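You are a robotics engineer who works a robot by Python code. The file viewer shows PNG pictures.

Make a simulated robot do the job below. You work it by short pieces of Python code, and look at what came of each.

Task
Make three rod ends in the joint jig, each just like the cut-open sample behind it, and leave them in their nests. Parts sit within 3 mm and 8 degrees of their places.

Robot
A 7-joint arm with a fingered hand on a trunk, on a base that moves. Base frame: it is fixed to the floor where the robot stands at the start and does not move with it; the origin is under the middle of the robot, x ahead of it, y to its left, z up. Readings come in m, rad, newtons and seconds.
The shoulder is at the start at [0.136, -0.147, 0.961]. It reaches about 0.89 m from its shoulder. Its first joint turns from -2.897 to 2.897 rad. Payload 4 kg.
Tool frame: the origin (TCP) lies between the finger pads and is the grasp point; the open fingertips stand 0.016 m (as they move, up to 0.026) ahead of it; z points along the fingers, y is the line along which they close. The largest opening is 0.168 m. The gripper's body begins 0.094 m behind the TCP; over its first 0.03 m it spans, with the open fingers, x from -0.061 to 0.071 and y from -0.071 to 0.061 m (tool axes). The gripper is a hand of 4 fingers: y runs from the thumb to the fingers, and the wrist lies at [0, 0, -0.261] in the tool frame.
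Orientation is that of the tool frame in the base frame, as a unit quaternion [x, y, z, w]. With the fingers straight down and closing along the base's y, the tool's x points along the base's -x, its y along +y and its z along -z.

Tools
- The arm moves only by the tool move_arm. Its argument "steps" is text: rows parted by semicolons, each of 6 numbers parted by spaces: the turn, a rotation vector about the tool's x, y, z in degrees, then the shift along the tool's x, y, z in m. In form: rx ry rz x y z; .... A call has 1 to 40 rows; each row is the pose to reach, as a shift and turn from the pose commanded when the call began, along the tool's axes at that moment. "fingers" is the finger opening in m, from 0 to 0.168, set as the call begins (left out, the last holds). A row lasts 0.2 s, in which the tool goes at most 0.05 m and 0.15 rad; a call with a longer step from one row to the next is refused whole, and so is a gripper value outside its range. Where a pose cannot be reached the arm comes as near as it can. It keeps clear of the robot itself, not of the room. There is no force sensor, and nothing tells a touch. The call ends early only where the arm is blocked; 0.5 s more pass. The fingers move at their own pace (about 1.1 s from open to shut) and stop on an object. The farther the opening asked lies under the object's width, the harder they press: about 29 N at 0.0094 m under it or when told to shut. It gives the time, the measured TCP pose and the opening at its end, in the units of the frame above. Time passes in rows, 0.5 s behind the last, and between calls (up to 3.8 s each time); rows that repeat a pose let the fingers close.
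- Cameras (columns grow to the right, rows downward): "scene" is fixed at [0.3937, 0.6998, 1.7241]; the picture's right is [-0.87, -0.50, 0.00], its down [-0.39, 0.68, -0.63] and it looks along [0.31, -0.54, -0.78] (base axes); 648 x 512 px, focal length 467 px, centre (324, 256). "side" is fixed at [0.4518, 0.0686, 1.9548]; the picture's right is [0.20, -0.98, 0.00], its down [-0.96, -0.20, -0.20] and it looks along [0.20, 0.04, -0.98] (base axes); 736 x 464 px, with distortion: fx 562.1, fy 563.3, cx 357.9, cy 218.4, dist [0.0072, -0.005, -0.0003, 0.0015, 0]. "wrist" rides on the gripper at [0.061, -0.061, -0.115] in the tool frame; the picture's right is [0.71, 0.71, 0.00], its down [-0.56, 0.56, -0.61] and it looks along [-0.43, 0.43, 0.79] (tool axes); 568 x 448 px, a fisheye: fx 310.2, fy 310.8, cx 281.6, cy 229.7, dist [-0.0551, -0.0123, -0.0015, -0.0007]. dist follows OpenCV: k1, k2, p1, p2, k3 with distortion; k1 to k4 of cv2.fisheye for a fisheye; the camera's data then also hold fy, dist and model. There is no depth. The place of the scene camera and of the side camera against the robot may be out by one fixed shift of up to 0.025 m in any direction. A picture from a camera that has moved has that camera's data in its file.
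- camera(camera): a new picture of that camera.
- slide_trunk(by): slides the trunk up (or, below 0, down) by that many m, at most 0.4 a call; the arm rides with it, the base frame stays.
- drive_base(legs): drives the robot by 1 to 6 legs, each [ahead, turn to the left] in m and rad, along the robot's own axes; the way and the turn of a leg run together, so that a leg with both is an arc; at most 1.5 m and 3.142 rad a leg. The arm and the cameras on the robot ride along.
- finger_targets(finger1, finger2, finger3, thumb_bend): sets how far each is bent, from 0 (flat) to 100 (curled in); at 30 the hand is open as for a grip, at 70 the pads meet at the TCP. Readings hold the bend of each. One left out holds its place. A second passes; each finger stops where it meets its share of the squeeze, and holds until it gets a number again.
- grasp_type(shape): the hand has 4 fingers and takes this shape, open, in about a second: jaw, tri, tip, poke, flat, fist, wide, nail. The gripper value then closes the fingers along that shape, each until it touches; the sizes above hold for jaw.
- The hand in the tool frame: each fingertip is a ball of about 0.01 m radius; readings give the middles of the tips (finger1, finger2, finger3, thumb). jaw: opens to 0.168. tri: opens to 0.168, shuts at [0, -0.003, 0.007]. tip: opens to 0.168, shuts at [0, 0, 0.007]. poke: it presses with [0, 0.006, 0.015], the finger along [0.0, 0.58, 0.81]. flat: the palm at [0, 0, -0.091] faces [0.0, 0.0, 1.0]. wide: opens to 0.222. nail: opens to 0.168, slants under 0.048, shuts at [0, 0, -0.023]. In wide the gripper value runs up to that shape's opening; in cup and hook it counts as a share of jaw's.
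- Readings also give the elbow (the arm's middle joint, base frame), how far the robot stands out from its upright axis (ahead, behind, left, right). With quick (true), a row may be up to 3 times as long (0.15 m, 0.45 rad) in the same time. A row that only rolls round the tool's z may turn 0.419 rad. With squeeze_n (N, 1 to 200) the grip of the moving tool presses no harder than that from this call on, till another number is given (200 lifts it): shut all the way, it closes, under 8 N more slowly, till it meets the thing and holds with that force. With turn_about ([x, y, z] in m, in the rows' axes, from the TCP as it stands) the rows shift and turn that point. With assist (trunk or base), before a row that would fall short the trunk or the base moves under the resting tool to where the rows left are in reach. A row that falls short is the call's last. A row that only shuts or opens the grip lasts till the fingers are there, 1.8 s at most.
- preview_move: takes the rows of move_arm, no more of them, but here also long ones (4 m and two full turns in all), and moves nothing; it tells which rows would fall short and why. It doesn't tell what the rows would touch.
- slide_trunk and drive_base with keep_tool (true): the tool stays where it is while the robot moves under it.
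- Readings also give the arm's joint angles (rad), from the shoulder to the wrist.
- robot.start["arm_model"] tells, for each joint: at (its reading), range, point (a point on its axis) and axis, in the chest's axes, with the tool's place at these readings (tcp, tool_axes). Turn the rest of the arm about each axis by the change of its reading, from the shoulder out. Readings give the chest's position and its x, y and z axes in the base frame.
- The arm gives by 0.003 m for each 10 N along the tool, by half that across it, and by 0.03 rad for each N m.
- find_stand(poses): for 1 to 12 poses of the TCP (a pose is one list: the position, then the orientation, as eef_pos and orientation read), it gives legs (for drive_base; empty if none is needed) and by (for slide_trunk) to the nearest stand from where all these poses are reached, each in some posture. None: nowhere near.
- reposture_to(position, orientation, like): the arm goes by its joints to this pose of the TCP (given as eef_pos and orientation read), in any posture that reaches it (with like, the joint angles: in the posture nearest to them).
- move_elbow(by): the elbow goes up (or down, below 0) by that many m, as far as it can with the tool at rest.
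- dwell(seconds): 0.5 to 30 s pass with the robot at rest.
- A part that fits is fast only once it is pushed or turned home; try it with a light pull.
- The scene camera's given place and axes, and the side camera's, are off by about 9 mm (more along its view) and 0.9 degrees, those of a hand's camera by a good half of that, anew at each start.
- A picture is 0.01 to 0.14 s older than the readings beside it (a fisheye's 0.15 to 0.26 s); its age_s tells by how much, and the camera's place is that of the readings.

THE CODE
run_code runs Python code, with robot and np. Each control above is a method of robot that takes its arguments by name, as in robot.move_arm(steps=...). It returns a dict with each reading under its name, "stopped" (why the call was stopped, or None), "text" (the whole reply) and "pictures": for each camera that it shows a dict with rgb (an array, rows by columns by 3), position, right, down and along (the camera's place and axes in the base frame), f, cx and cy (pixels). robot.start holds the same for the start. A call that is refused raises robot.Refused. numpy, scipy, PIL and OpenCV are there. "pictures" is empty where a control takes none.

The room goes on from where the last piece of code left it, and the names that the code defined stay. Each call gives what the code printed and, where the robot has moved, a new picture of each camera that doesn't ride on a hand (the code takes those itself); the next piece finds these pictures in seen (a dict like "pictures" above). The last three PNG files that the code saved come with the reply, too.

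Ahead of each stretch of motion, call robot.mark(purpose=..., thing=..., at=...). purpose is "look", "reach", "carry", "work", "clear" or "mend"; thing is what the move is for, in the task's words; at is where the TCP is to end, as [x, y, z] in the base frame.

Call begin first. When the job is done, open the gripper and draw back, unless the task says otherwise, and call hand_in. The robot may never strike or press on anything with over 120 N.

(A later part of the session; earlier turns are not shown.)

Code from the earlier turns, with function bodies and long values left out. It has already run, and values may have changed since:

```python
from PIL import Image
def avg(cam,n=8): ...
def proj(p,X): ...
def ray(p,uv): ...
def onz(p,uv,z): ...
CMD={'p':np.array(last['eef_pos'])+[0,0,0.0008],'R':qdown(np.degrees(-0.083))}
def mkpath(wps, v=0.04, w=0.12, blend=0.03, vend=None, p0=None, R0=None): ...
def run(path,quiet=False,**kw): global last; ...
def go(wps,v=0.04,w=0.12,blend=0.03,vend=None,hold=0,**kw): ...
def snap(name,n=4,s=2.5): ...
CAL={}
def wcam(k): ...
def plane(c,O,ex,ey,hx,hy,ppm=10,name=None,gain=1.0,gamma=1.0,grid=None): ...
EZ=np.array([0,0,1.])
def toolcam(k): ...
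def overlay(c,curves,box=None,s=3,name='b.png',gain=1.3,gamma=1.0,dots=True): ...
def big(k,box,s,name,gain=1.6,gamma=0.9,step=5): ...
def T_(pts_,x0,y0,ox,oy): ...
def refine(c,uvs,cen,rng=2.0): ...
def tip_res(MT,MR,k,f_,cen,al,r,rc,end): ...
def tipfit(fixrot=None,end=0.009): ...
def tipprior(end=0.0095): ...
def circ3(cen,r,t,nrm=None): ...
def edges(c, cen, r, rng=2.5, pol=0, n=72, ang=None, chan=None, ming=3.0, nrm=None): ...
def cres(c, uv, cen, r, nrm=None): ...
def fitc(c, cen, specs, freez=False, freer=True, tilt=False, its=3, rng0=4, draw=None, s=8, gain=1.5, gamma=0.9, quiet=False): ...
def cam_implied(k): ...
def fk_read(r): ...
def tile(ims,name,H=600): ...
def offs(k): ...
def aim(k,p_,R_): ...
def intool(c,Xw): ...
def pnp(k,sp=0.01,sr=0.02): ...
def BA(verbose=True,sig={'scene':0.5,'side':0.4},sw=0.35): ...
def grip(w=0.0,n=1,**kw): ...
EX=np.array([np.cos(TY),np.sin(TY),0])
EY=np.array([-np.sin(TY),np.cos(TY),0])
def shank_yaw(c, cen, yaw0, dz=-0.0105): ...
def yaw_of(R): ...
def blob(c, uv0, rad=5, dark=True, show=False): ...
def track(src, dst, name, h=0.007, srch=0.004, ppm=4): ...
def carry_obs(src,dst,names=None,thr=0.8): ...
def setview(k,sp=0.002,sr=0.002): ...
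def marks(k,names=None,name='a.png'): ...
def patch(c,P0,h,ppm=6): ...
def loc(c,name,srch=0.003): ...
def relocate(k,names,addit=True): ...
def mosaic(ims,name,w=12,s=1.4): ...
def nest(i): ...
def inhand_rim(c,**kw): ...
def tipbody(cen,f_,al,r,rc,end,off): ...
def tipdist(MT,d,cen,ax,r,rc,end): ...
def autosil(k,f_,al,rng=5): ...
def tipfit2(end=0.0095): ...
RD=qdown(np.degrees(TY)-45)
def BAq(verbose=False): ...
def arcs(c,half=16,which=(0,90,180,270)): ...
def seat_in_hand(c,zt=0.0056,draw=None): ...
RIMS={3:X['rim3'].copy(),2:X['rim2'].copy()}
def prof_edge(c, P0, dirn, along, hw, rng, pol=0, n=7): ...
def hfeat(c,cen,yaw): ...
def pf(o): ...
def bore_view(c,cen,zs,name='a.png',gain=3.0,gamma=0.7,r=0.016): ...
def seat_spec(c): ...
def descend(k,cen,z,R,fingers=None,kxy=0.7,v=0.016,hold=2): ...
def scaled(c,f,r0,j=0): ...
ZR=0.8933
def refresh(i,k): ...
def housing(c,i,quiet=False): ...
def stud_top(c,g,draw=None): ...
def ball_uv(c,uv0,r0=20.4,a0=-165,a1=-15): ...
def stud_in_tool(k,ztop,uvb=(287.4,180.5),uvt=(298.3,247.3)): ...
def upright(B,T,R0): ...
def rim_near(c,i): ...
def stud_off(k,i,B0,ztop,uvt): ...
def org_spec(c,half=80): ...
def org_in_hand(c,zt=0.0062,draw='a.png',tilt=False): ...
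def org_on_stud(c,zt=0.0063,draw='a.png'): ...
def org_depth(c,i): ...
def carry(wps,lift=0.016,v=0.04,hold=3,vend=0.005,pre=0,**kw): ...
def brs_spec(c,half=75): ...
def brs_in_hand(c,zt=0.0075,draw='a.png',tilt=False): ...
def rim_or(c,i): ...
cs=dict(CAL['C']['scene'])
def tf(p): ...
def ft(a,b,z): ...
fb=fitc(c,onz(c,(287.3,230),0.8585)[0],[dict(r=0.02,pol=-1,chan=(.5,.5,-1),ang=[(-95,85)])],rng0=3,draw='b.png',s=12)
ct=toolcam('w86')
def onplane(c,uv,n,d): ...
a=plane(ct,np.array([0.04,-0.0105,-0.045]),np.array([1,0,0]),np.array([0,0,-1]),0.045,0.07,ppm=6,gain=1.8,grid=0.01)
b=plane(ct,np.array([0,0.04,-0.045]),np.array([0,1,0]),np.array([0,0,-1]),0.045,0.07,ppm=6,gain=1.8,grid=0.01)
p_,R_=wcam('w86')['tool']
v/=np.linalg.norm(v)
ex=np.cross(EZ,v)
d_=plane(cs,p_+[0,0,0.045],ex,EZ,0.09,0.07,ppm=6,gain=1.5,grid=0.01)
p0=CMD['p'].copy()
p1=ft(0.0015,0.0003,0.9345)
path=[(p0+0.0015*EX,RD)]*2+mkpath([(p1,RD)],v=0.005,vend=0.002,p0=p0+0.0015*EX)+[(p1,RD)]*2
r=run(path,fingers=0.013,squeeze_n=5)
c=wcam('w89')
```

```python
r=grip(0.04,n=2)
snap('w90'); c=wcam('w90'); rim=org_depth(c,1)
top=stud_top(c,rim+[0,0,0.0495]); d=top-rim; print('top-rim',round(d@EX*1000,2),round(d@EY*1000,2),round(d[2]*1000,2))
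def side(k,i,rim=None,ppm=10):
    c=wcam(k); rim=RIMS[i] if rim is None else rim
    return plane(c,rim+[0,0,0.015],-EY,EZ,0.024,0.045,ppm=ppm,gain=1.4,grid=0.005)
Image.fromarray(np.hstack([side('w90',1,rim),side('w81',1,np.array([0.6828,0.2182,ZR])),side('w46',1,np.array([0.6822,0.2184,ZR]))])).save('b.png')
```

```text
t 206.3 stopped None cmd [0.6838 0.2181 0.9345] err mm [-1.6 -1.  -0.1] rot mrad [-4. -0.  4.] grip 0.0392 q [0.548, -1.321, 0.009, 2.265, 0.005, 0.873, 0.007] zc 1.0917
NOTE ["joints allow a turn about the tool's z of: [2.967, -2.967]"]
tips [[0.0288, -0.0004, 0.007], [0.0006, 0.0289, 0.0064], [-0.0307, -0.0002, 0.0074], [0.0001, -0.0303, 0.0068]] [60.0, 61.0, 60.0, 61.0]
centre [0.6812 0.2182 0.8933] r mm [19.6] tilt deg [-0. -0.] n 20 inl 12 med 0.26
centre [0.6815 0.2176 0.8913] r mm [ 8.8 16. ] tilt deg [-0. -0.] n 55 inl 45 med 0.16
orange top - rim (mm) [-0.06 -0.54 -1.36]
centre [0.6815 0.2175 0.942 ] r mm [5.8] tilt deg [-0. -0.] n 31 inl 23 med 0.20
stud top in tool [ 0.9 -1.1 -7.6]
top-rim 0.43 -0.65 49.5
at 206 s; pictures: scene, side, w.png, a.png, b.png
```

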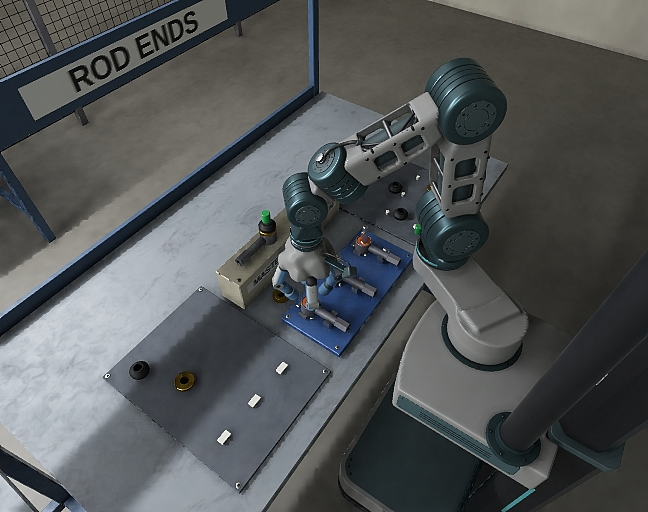

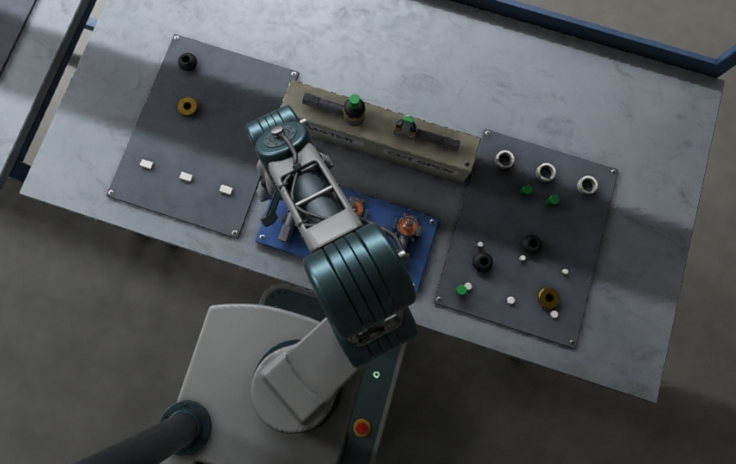

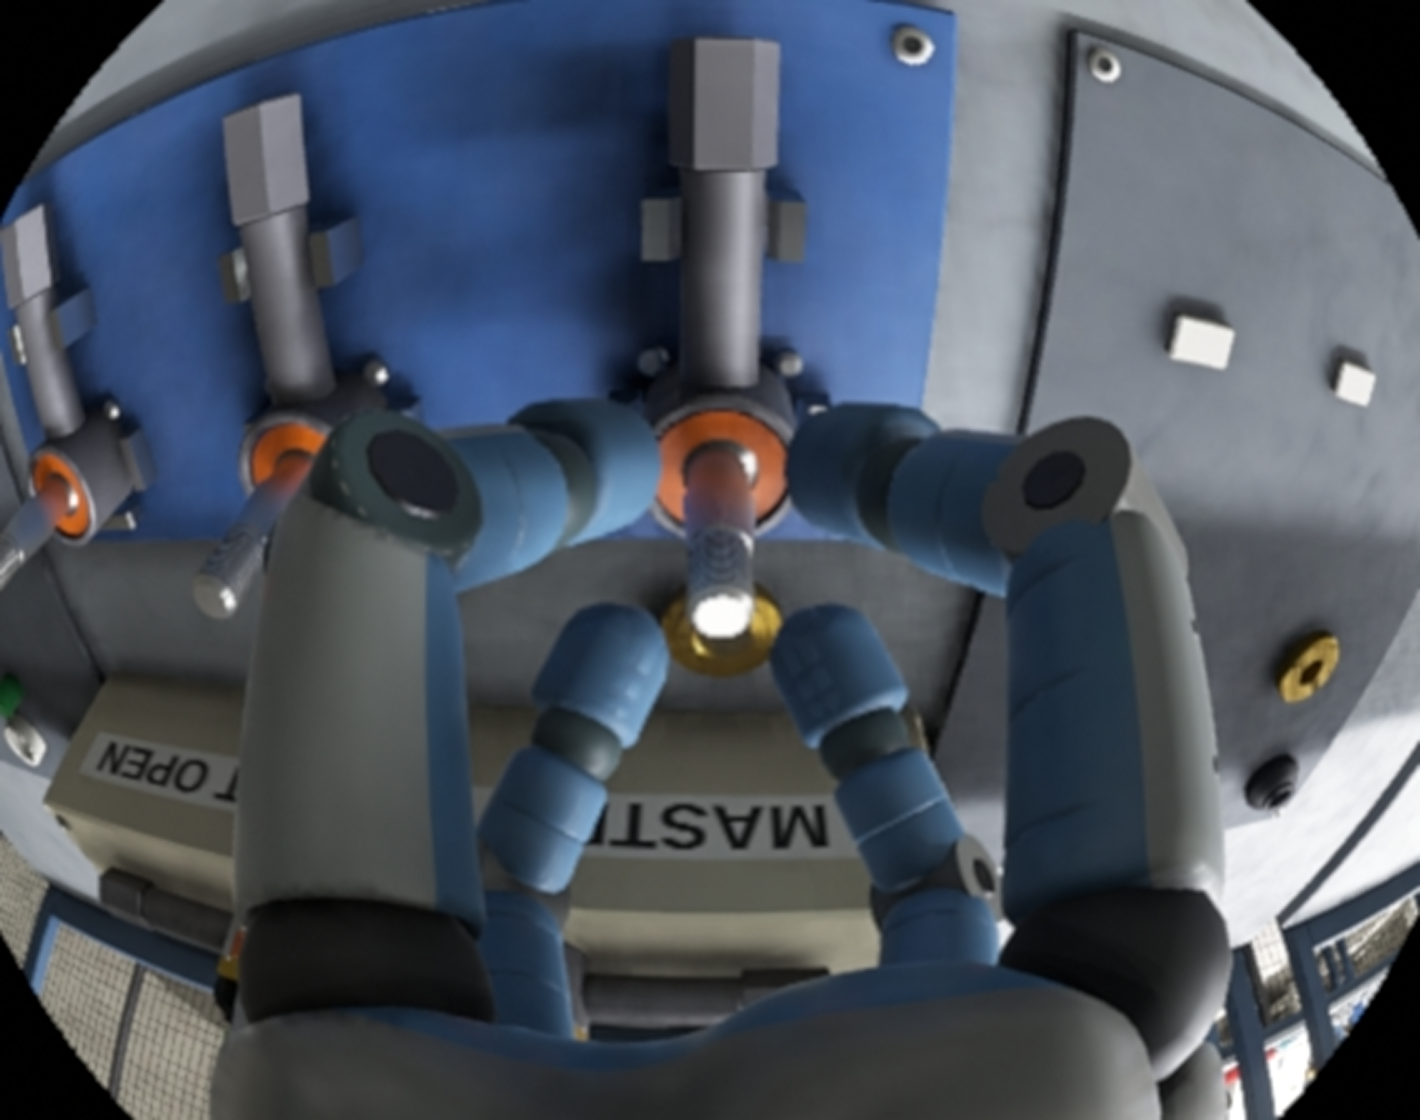

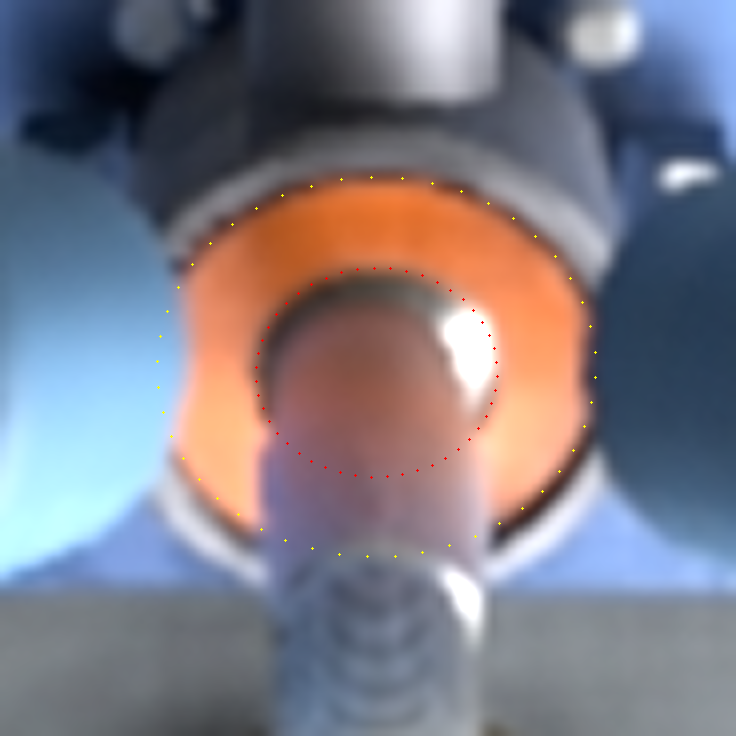

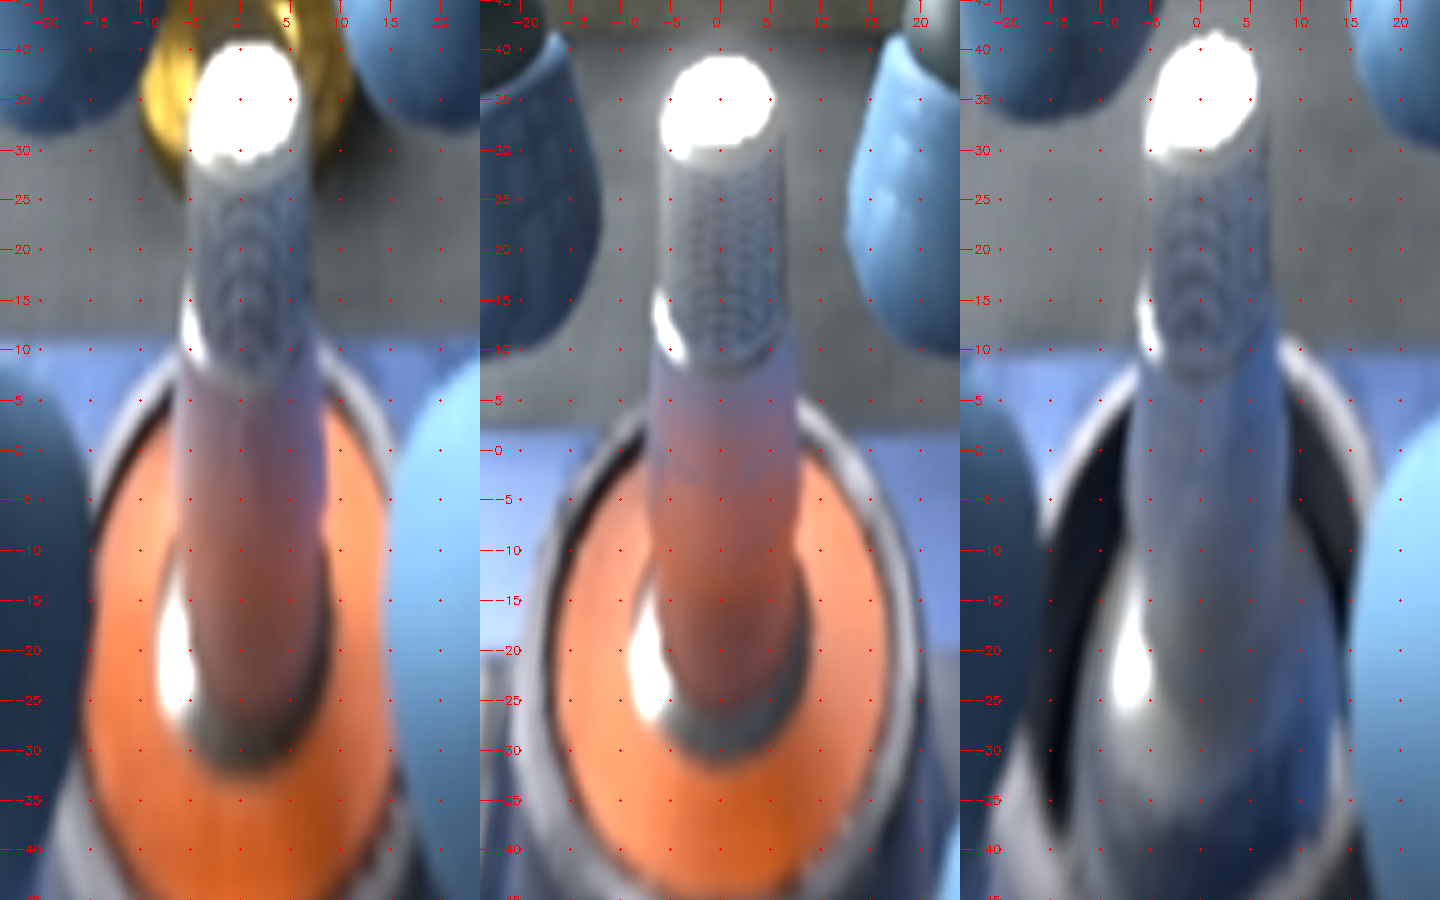

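```python
robot.mark(purpose='mend',thing='brass cover',at=list(ft(0.070,0.003,0.877)))
r=go([(ft(0.001,0,0.968),RD)],v=0.02,vend=0.012,quiet=True)
r=go([(ft(0.045,0.002,0.972),RD),(ft(0.068,0.003,0.94),RD),(ft(0.069,0.003,0.888),RD)],v=0.025,vend=0.006,hold=2,fingers=0,squeeze_n=15); print(r['fingertips'])
snap('w91'); c=wcam('w91'); print(tf(c['tool'][0]))
Image.fromarray(overlay(c,[proj(c,circ3(fb['cen'],0.02,np.linspace(0,6.28,90))),proj(c,np.array([ft(0.127,b,0.8505) for b in np.linspace(-0.1,0.079,60)])),proj(c,np.array([ft(a,0.090,0.8555) for a in np.linspace(-0.1,0.2,100)])),proj(c,np.array([ft(0.039,b,0.863) for b in np.linspace(-0.1,0.055,60)]))],s=2.5,name=None)).save('w.png')
```

```text
NOTE ["joints allow a turn about the tool's z of: [2.967, -2.967]"]
t 209.5 stopped None cmd [0.7512 0.2136 0.888 ] err mm [-0.5 -0.1 -0.3] rot mrad [-1. -2.  6.] grip 0.0001 q [0.59, -1.227, 0.304, 2.072, 0.003, 0.764, -0.127] zc 1.0924
NOTE ["joints allow a turn about the tool's z of: [3.142, -2.793]"]
[[0.0094, 0.0003, 0.0081], [-0.0002, 0.009, 0.0072], [-0.0097, 0.0001, 0.0071], [0.0001, -0.008, 0.0084]]
[[0.0687 0.0029 0.8879]]
at 210 s; pictures: scene, side, w.png
```

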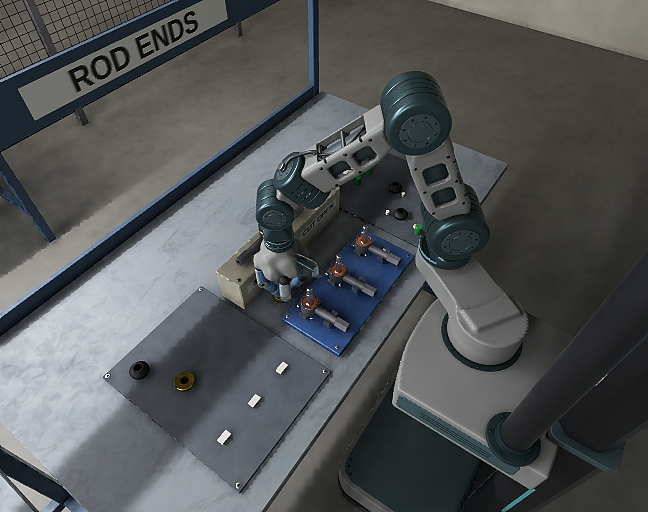

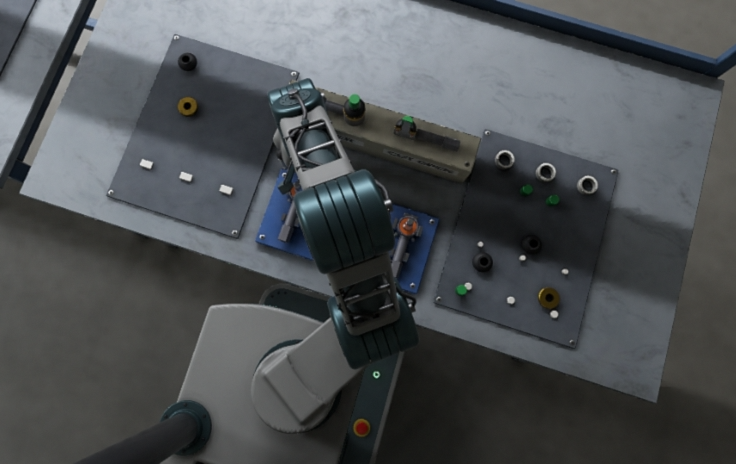

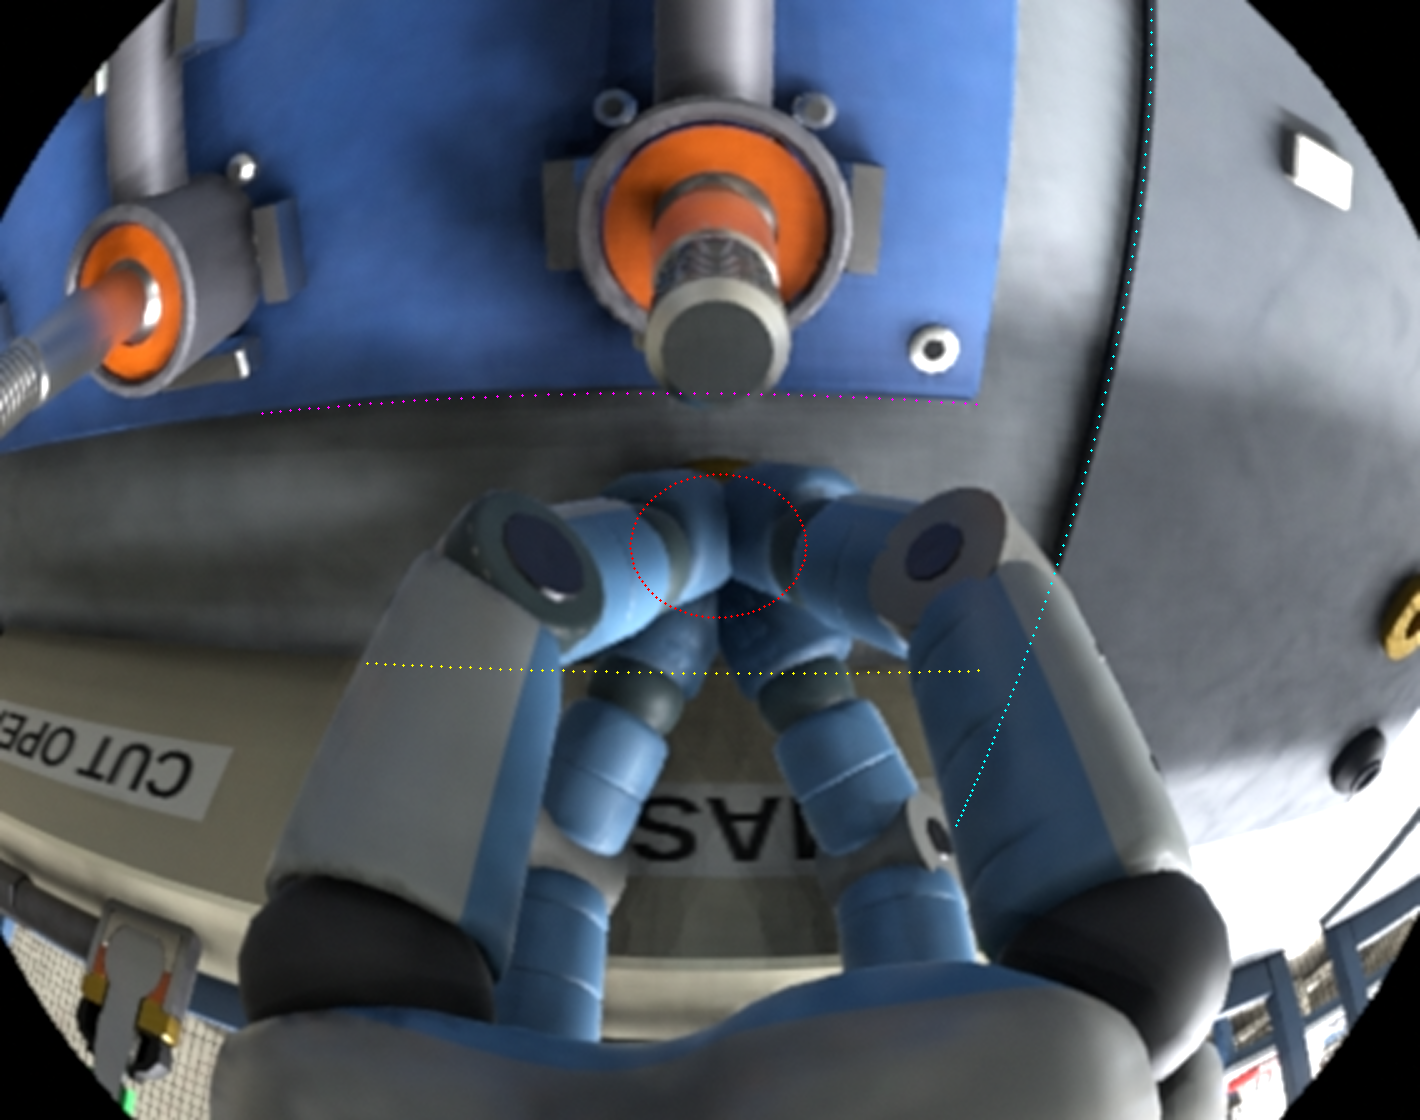

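```python
path=mkpath([(ft(0.069,0.003,0.8762),RD)],v=0.006,vend=0.003); path+=[path[-1]]
path+=mkpath([(ft(0.066,0.045,0.8762),RD),(ft(0.058,0.062,0.8762),RD)],v=0.012,vend=0.004,blend=0.008,p0=path[-1][0]); path+=[path[-1]]
path+=mkpath([(ft(0.058,0.062,0.889),RD),(ft(0.068,0.040,0.890),RD),(ft(0.069,0.018,0.884),RD)],v=0.012,vend=0.005,blend=0.006,p0=path[-1][0]); path+=[path[-1]]*2
print(len(path)); r=run(path,fingers=0.006); print(r['fingertips'])
snap('w92'); c=wcam('w92'); print(tf(c['tool'][0]))
Image.fromarray(overlay(c,[proj(c,circ3(ft(0.069,0.062,0.8585),0.02,np.linspace(0,6.28,90))),proj(c,np.array([ft(a,0.090,0.8555) for a in np.linspace(-0.1,0.2,100)]))],s=2.5,name=None)).save('w.png')
```

```text
23
t 214.2 stopped None cmd [0.7528 0.2285 0.884 ] err mm [-2.5 -1.1  1.1] rot mrad [-1. -2.  6.] grip 0.0062 q [0.545, -1.208, 0.314, 2.068, 0.002, 0.757, -0.101] zc 1.0924
NOTE ["joints allow a turn about the tool's z of: [3.142, -2.793]"]
[[0.0129, -0.0001, 0.0075], [-0.0002, 0.0134, 0.0067], [-0.0122, 0.0001, 0.0065], [0.0, -0.0118, 0.0068]]
[[0.0674 0.0171 0.8852]]
at 214 s; pictures: scene, side, w.png
```

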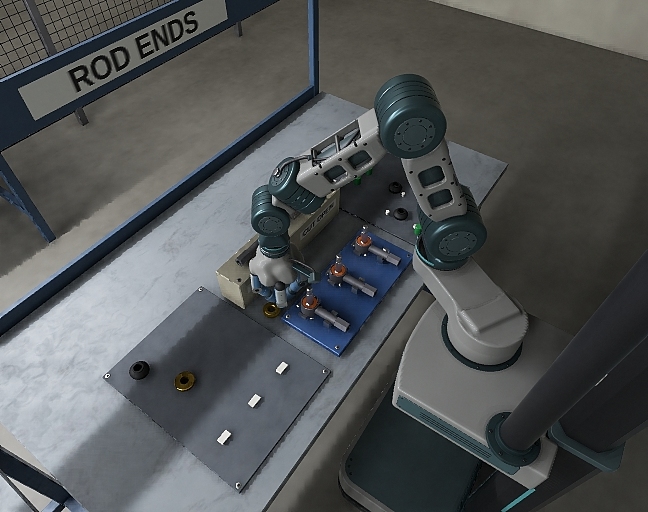

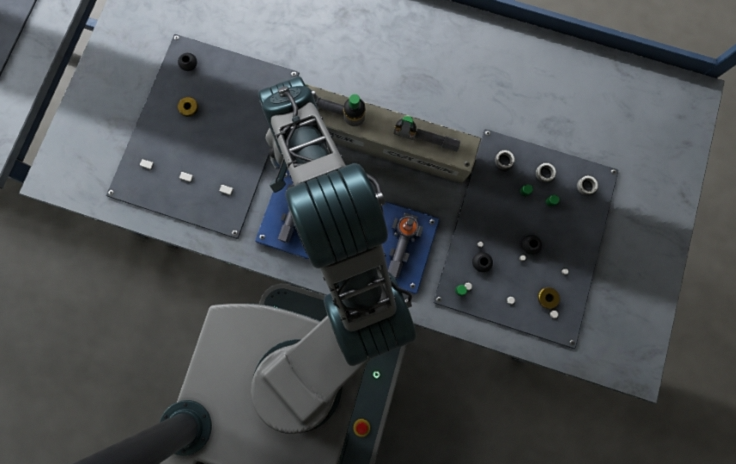

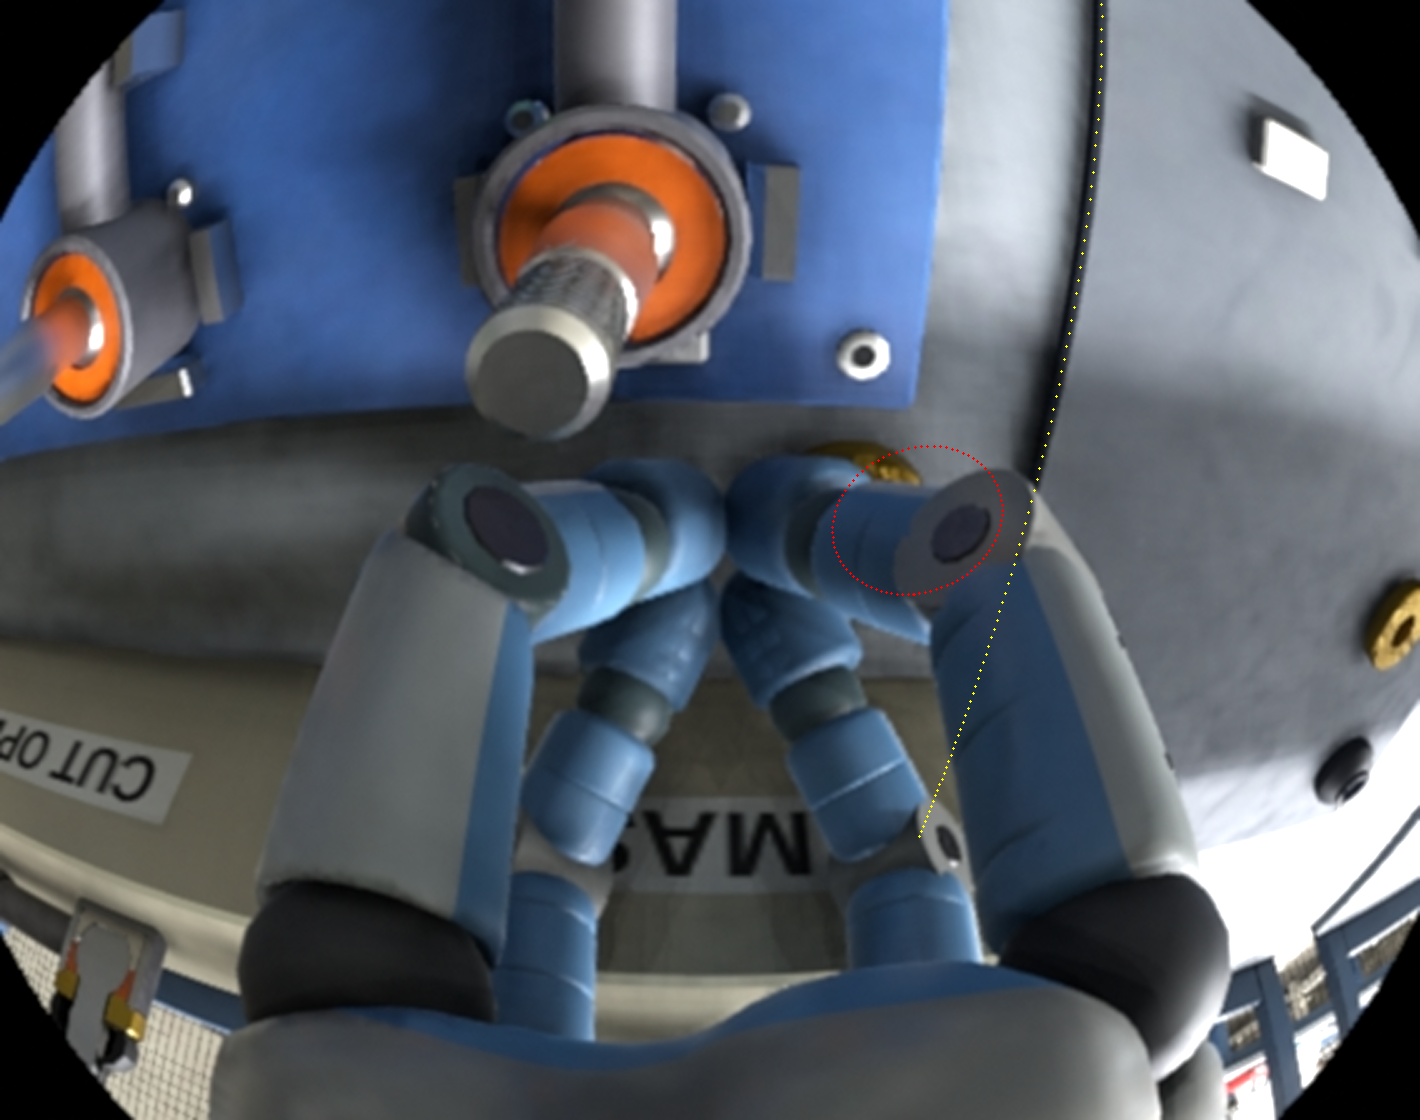

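```python
def scene_now(n=8):
    S=avg('scene',n); cs_=dict(CAL['C']['scene']); cs_['rgbf']=S['rgbf']; cs_['rgb']=S['rgb']; return cs_
cs0=cs; cs=scene_now()
sp=[dict(r=0.02,pol=-1,chan=(.5,.5,-1))]
f0=fitc(cs0,fb['cen']-[0,0,0.003],sp,rng0=3,freer=False); print('bias',tf(f0['cen'])-tf(fb['cen']))
g=onz(cs,(271,310.5),0.8555)[0]
f1=fitc(cs,g,sp,rng0=3,freer=False,draw='a.png',s=24); print(tf(f1['cen'])-(tf(f0['cen'])-tf(fb['cen'])))
big('w92',(300,160,380,210),12,'b.png',gain=1.6);
print([tf(onz(c,q,0.8515))[0].round(4) for q in((325,180),(340,176.3),(355,178.5),(365,186))])
```

```text
centre [0.7619 0.2108 0.8555] r mm [20.] tilt deg [-0. -0.] n 72 inl 61 med 0.19
bias [[-0.     -0.0013 -0.003 ]]
centre [0.7587 0.2564 0.8555] r mm [20.] tilt deg [-0. -0.] n 53 inl 48 med 0.26
[[0.0719 0.0477 0.8585]]
[array([0.055 , 0.0373, 0.8515]), array([0.0524, 0.0454, 0.8515]), array([0.0534, 0.054 , 0.8515]), array([0.0579, 0.0604, 0.8515])]
at 214 s; pictures: a.png, b.png
```

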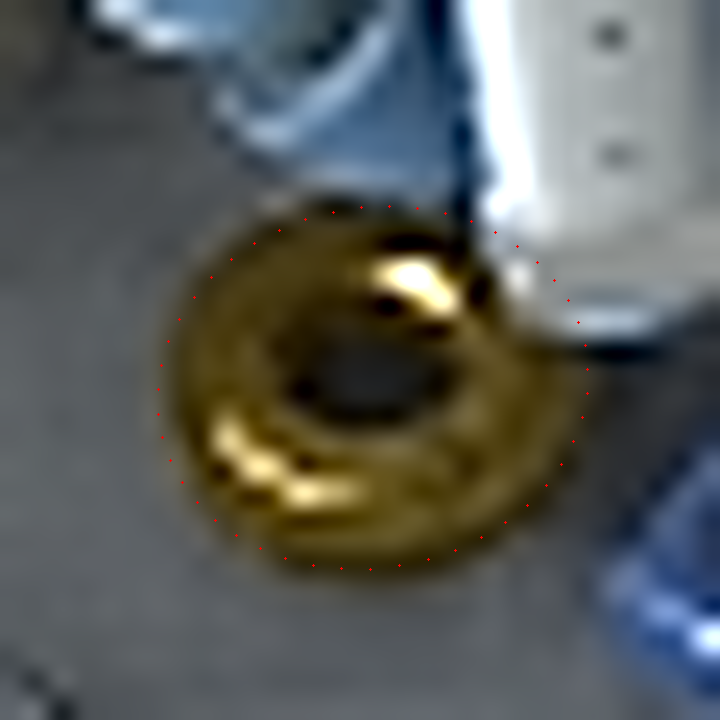

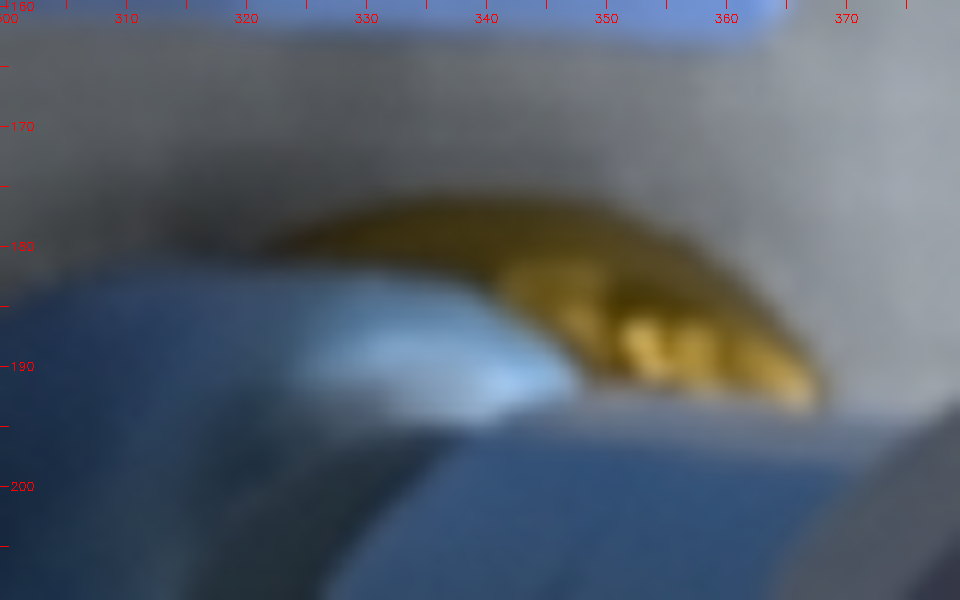

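```python
path=mkpath([(ft(0.0705,0.005,0.884),RD),(ft(0.0705,0.005,0.8682),RD)],v=0.008,vend=0.003,blend=0.004)
path+=mkpath([(ft(0.070,0.0375,0.8682),RD)],v=0.006,vend=0.002,p0=path[-1][0]); path+=[path[-1]]*2
print(len(path)); r=run(path); print(r['fingertips'])
snap('w93'); c=wcam('w93'); print(tf(c['tool'][0]))
cs=scene_now(); f1=fitc(cs,ft(0.070,0.069,0.8555),sp,rng0=3,freer=False,draw='a.png',s=24); print(tf(f1['cen'])-(tf(f0['cen'])-tf(fb['cen'])))
Image.fromarray(overlay(c,[proj(c,circ3(ft(0.070,0.070,0.8585),0.02,np.linspace(0,6.28,90))),proj(c,np.array([ft(a,0.090,0.8555) for a in np.linspace(-0.1,0.2,100)]))],s=2.5,name=None)).save('w.png')
```

```text
16
t 217.5 stopped None cmd [0.7559 0.2478 0.8682] err mm [-1.4 -2.1 -0.1] rot mrad [-2. -4. -0.] grip 0.0063 q [0.497, -1.196, 0.377, 2.051, 0.007, 0.716, -0.065] zc 1.0912
NOTE ["joints allow a turn about the tool's z of: [3.142, -2.967]"]
[[0.0124, -0.0003, 0.0076], [0.0005, 0.0118, 0.0072], [-0.0122, 0.0001, 0.0065], [0.0, -0.0118, 0.0068]]
[[0.0686 0.0354 0.868 ]]
centre [0.7594 0.278  0.8555] r mm [20.] tilt deg [0. 0.] n 54 inl 51 med 0.10
[[0.0702 0.0692 0.8585]]
at 218 s; pictures: scene, side, a.png, w.png
```

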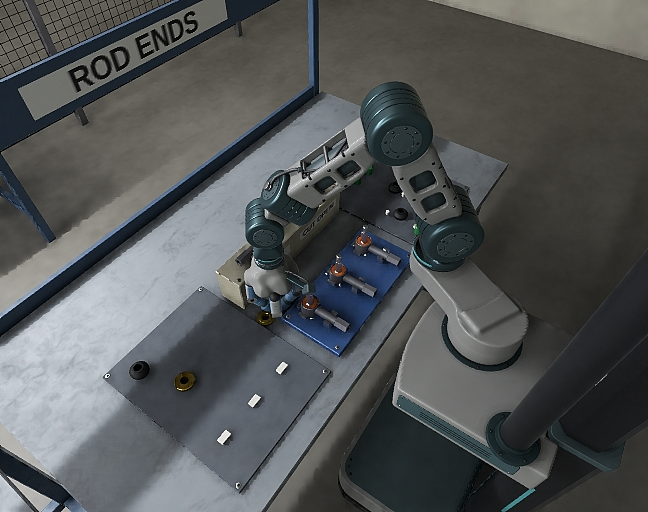

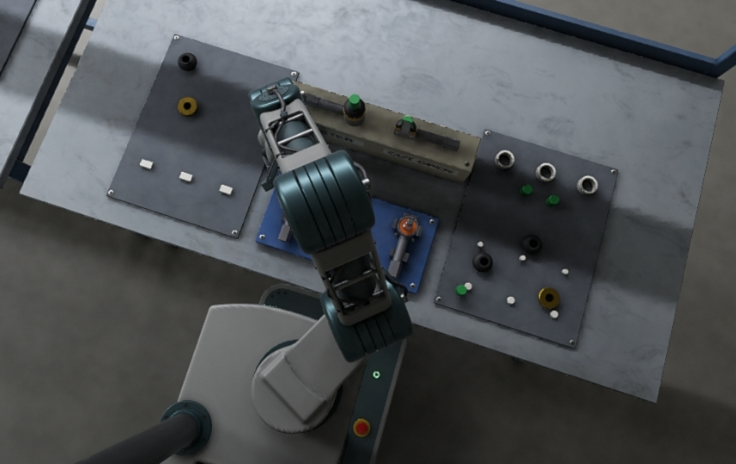

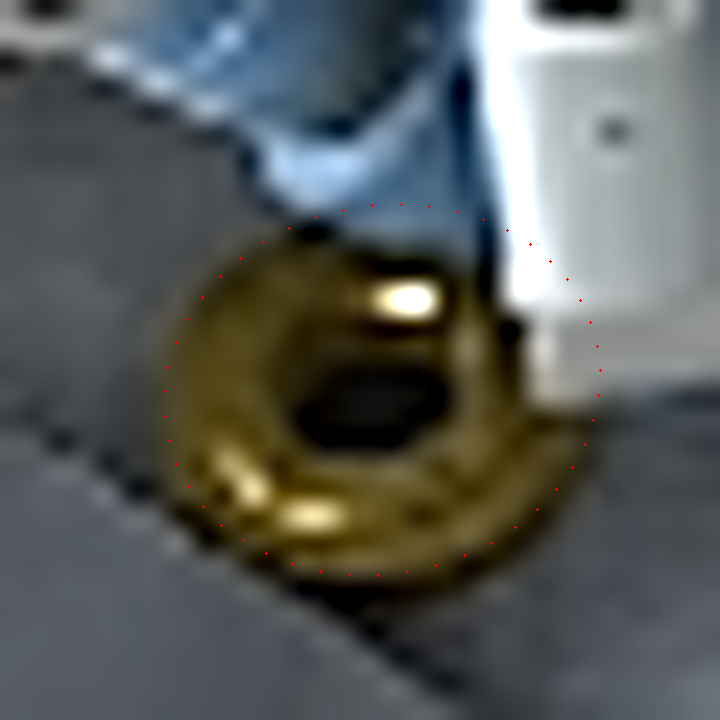

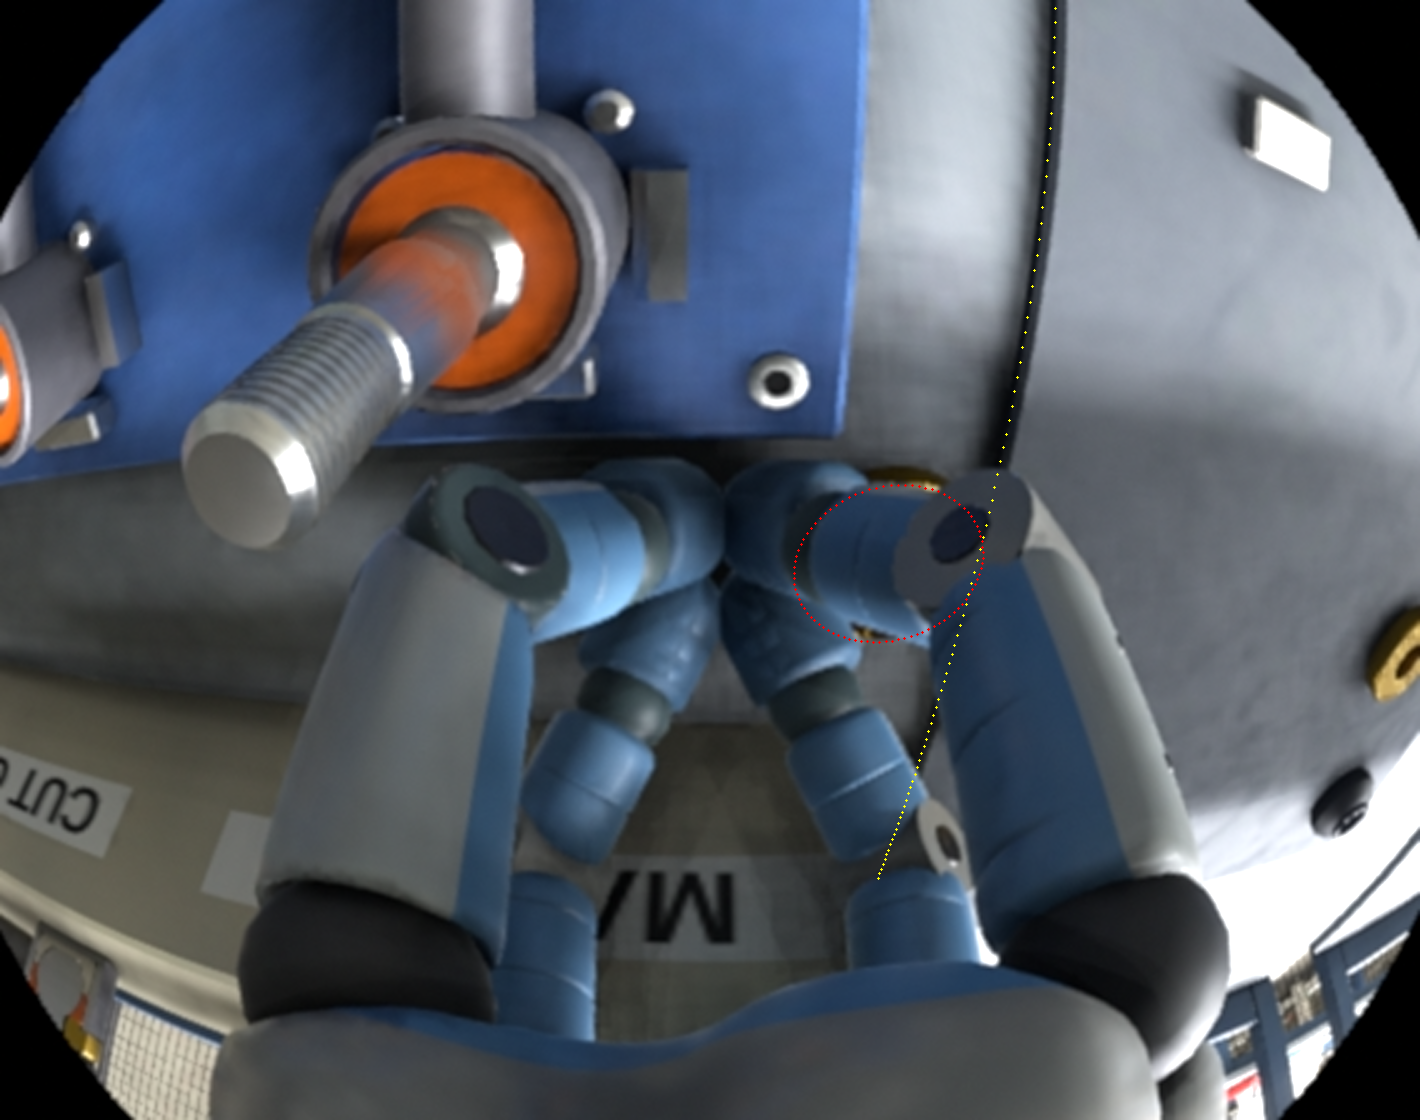

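```python
def arcpt(psi,R,ex=0.070):
    a=np.radians(psi); return (ft(ex,0.090-R*np.cos(a)-0.0088,0.8555+R*np.sin(a)+0.007),RD)
path=[arcpt(a,0.0428) for a in(8.5,11,15,20,25,30,35,40,44,46)]+[arcpt(46,0.0428)]
r=run(path); print(r['fingertips'])
snap('w94'); c=wcam('w94'); print(tf(c['tool'][0]),tf(CMD['p']))
cs=scene_now(); big(cs,(235,290,300,340),16,'a.png',gain=1.8);
```

```text
t 220.0 stopped None cmd [0.7574 0.2617 0.8933] err mm [-1.  -5.9  2.5] rot mrad [-8. -3. -5.] grip 0.0057 q [0.464, -1.183, 0.323, 2.009, 0.014, 0.813, -0.044] zc 1.0906
NOTE ["joints allow a turn about the tool's z of: [3.142, -2.967]"]
[[0.0106, -0.0007, 0.0066], [-0.0009, 0.0117, 0.0059], [-0.0122, 0.0001, 0.0065], [0.0003, -0.0129, 0.0067]]
[[0.0701 0.0466 0.8958]] [[0.07   0.0515 0.8933]]
at 221 s; pictures: scene, side, w.png, a.png
```

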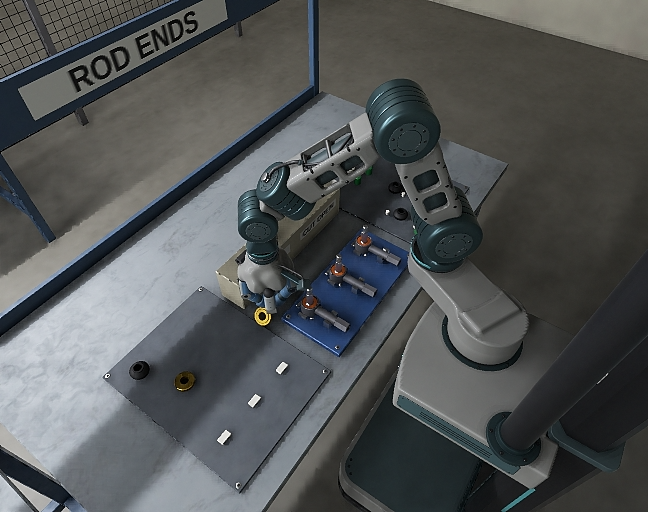

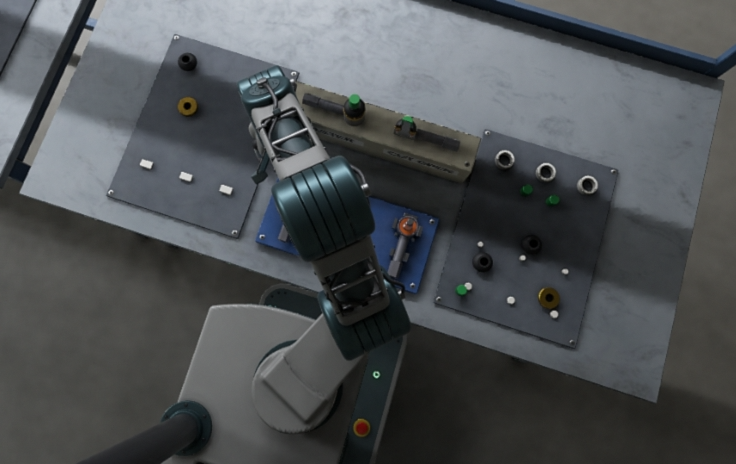

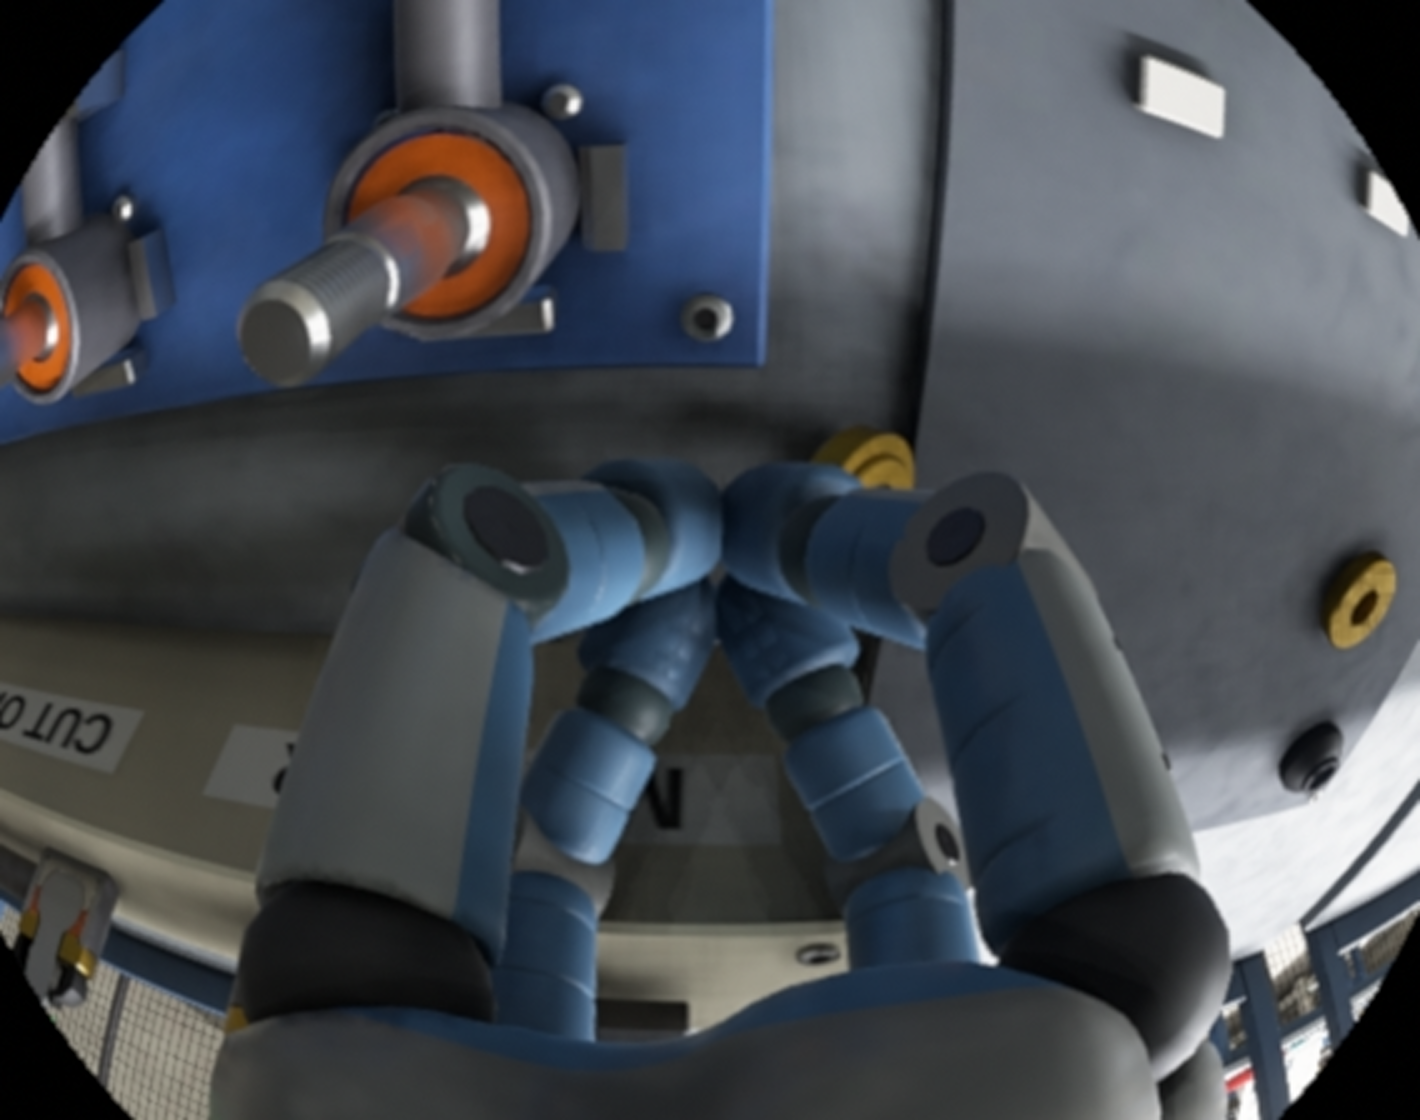

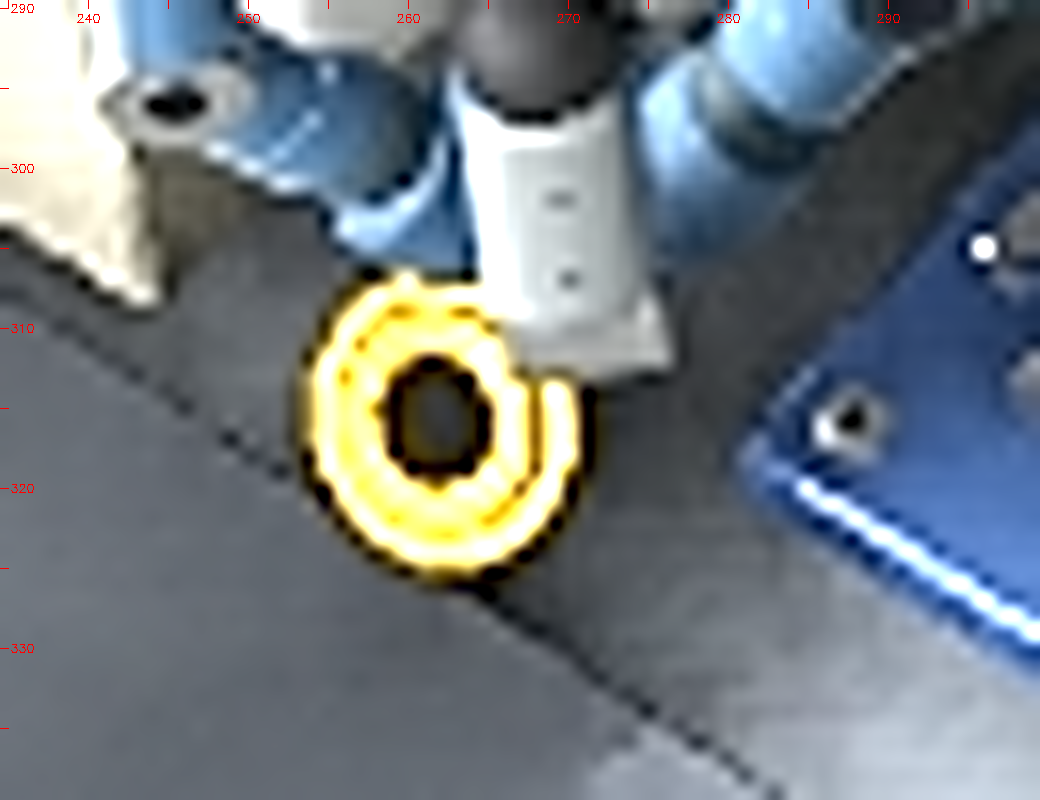

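```python
path=[arcpt(a,R) for a,R in((49,0.0437),(53,0.0444),(58,0.0448),(63,0.0450),(68,0.0452),(72,0.0453),(75,0.0454),(75,0.0454))]
r=run(path); print(r['fingertips'])
snap('w95'); c=wcam('w95'); q=tf(c['tool'][0])[0]; print(q,tf(CMD['p'])); u_=0.090-q[1]-0.0085; w_=q[2]-0.007-0.8555; print('R',np.hypot(u_,w_),'psi',np.degrees(np.arctan2(w_,u_)))
cs=scene_now(); big(cs,(235,290,300,340),16,'a.png',gain=1.8);
```

```text
t 222.7 stopped None cmd [0.7594 0.2795 0.9064] err mm [-2.  -0.4  1.8] rot mrad [ 1. -3.  6.] grip 0.006 q [0.422, -1.173, 0.319, 1.963, 0.0, 0.857, -0.014] zc 1.0908
NOTE ["joints allow a turn about the tool's z of: [2.967, -2.967]"]
[[0.014, 0.0001, 0.0069], [0.0005, 0.0133, 0.0072], [-0.0122, 0.0001, 0.0065], [0.0003, -0.0129, 0.0067]]
[0.0689 0.0696 0.9079] [[0.07   0.0694 0.9064]]
R 0.0469681026445533 psi 75.32161628265524
at 223 s; pictures: scene, side, w.png, a.png
```

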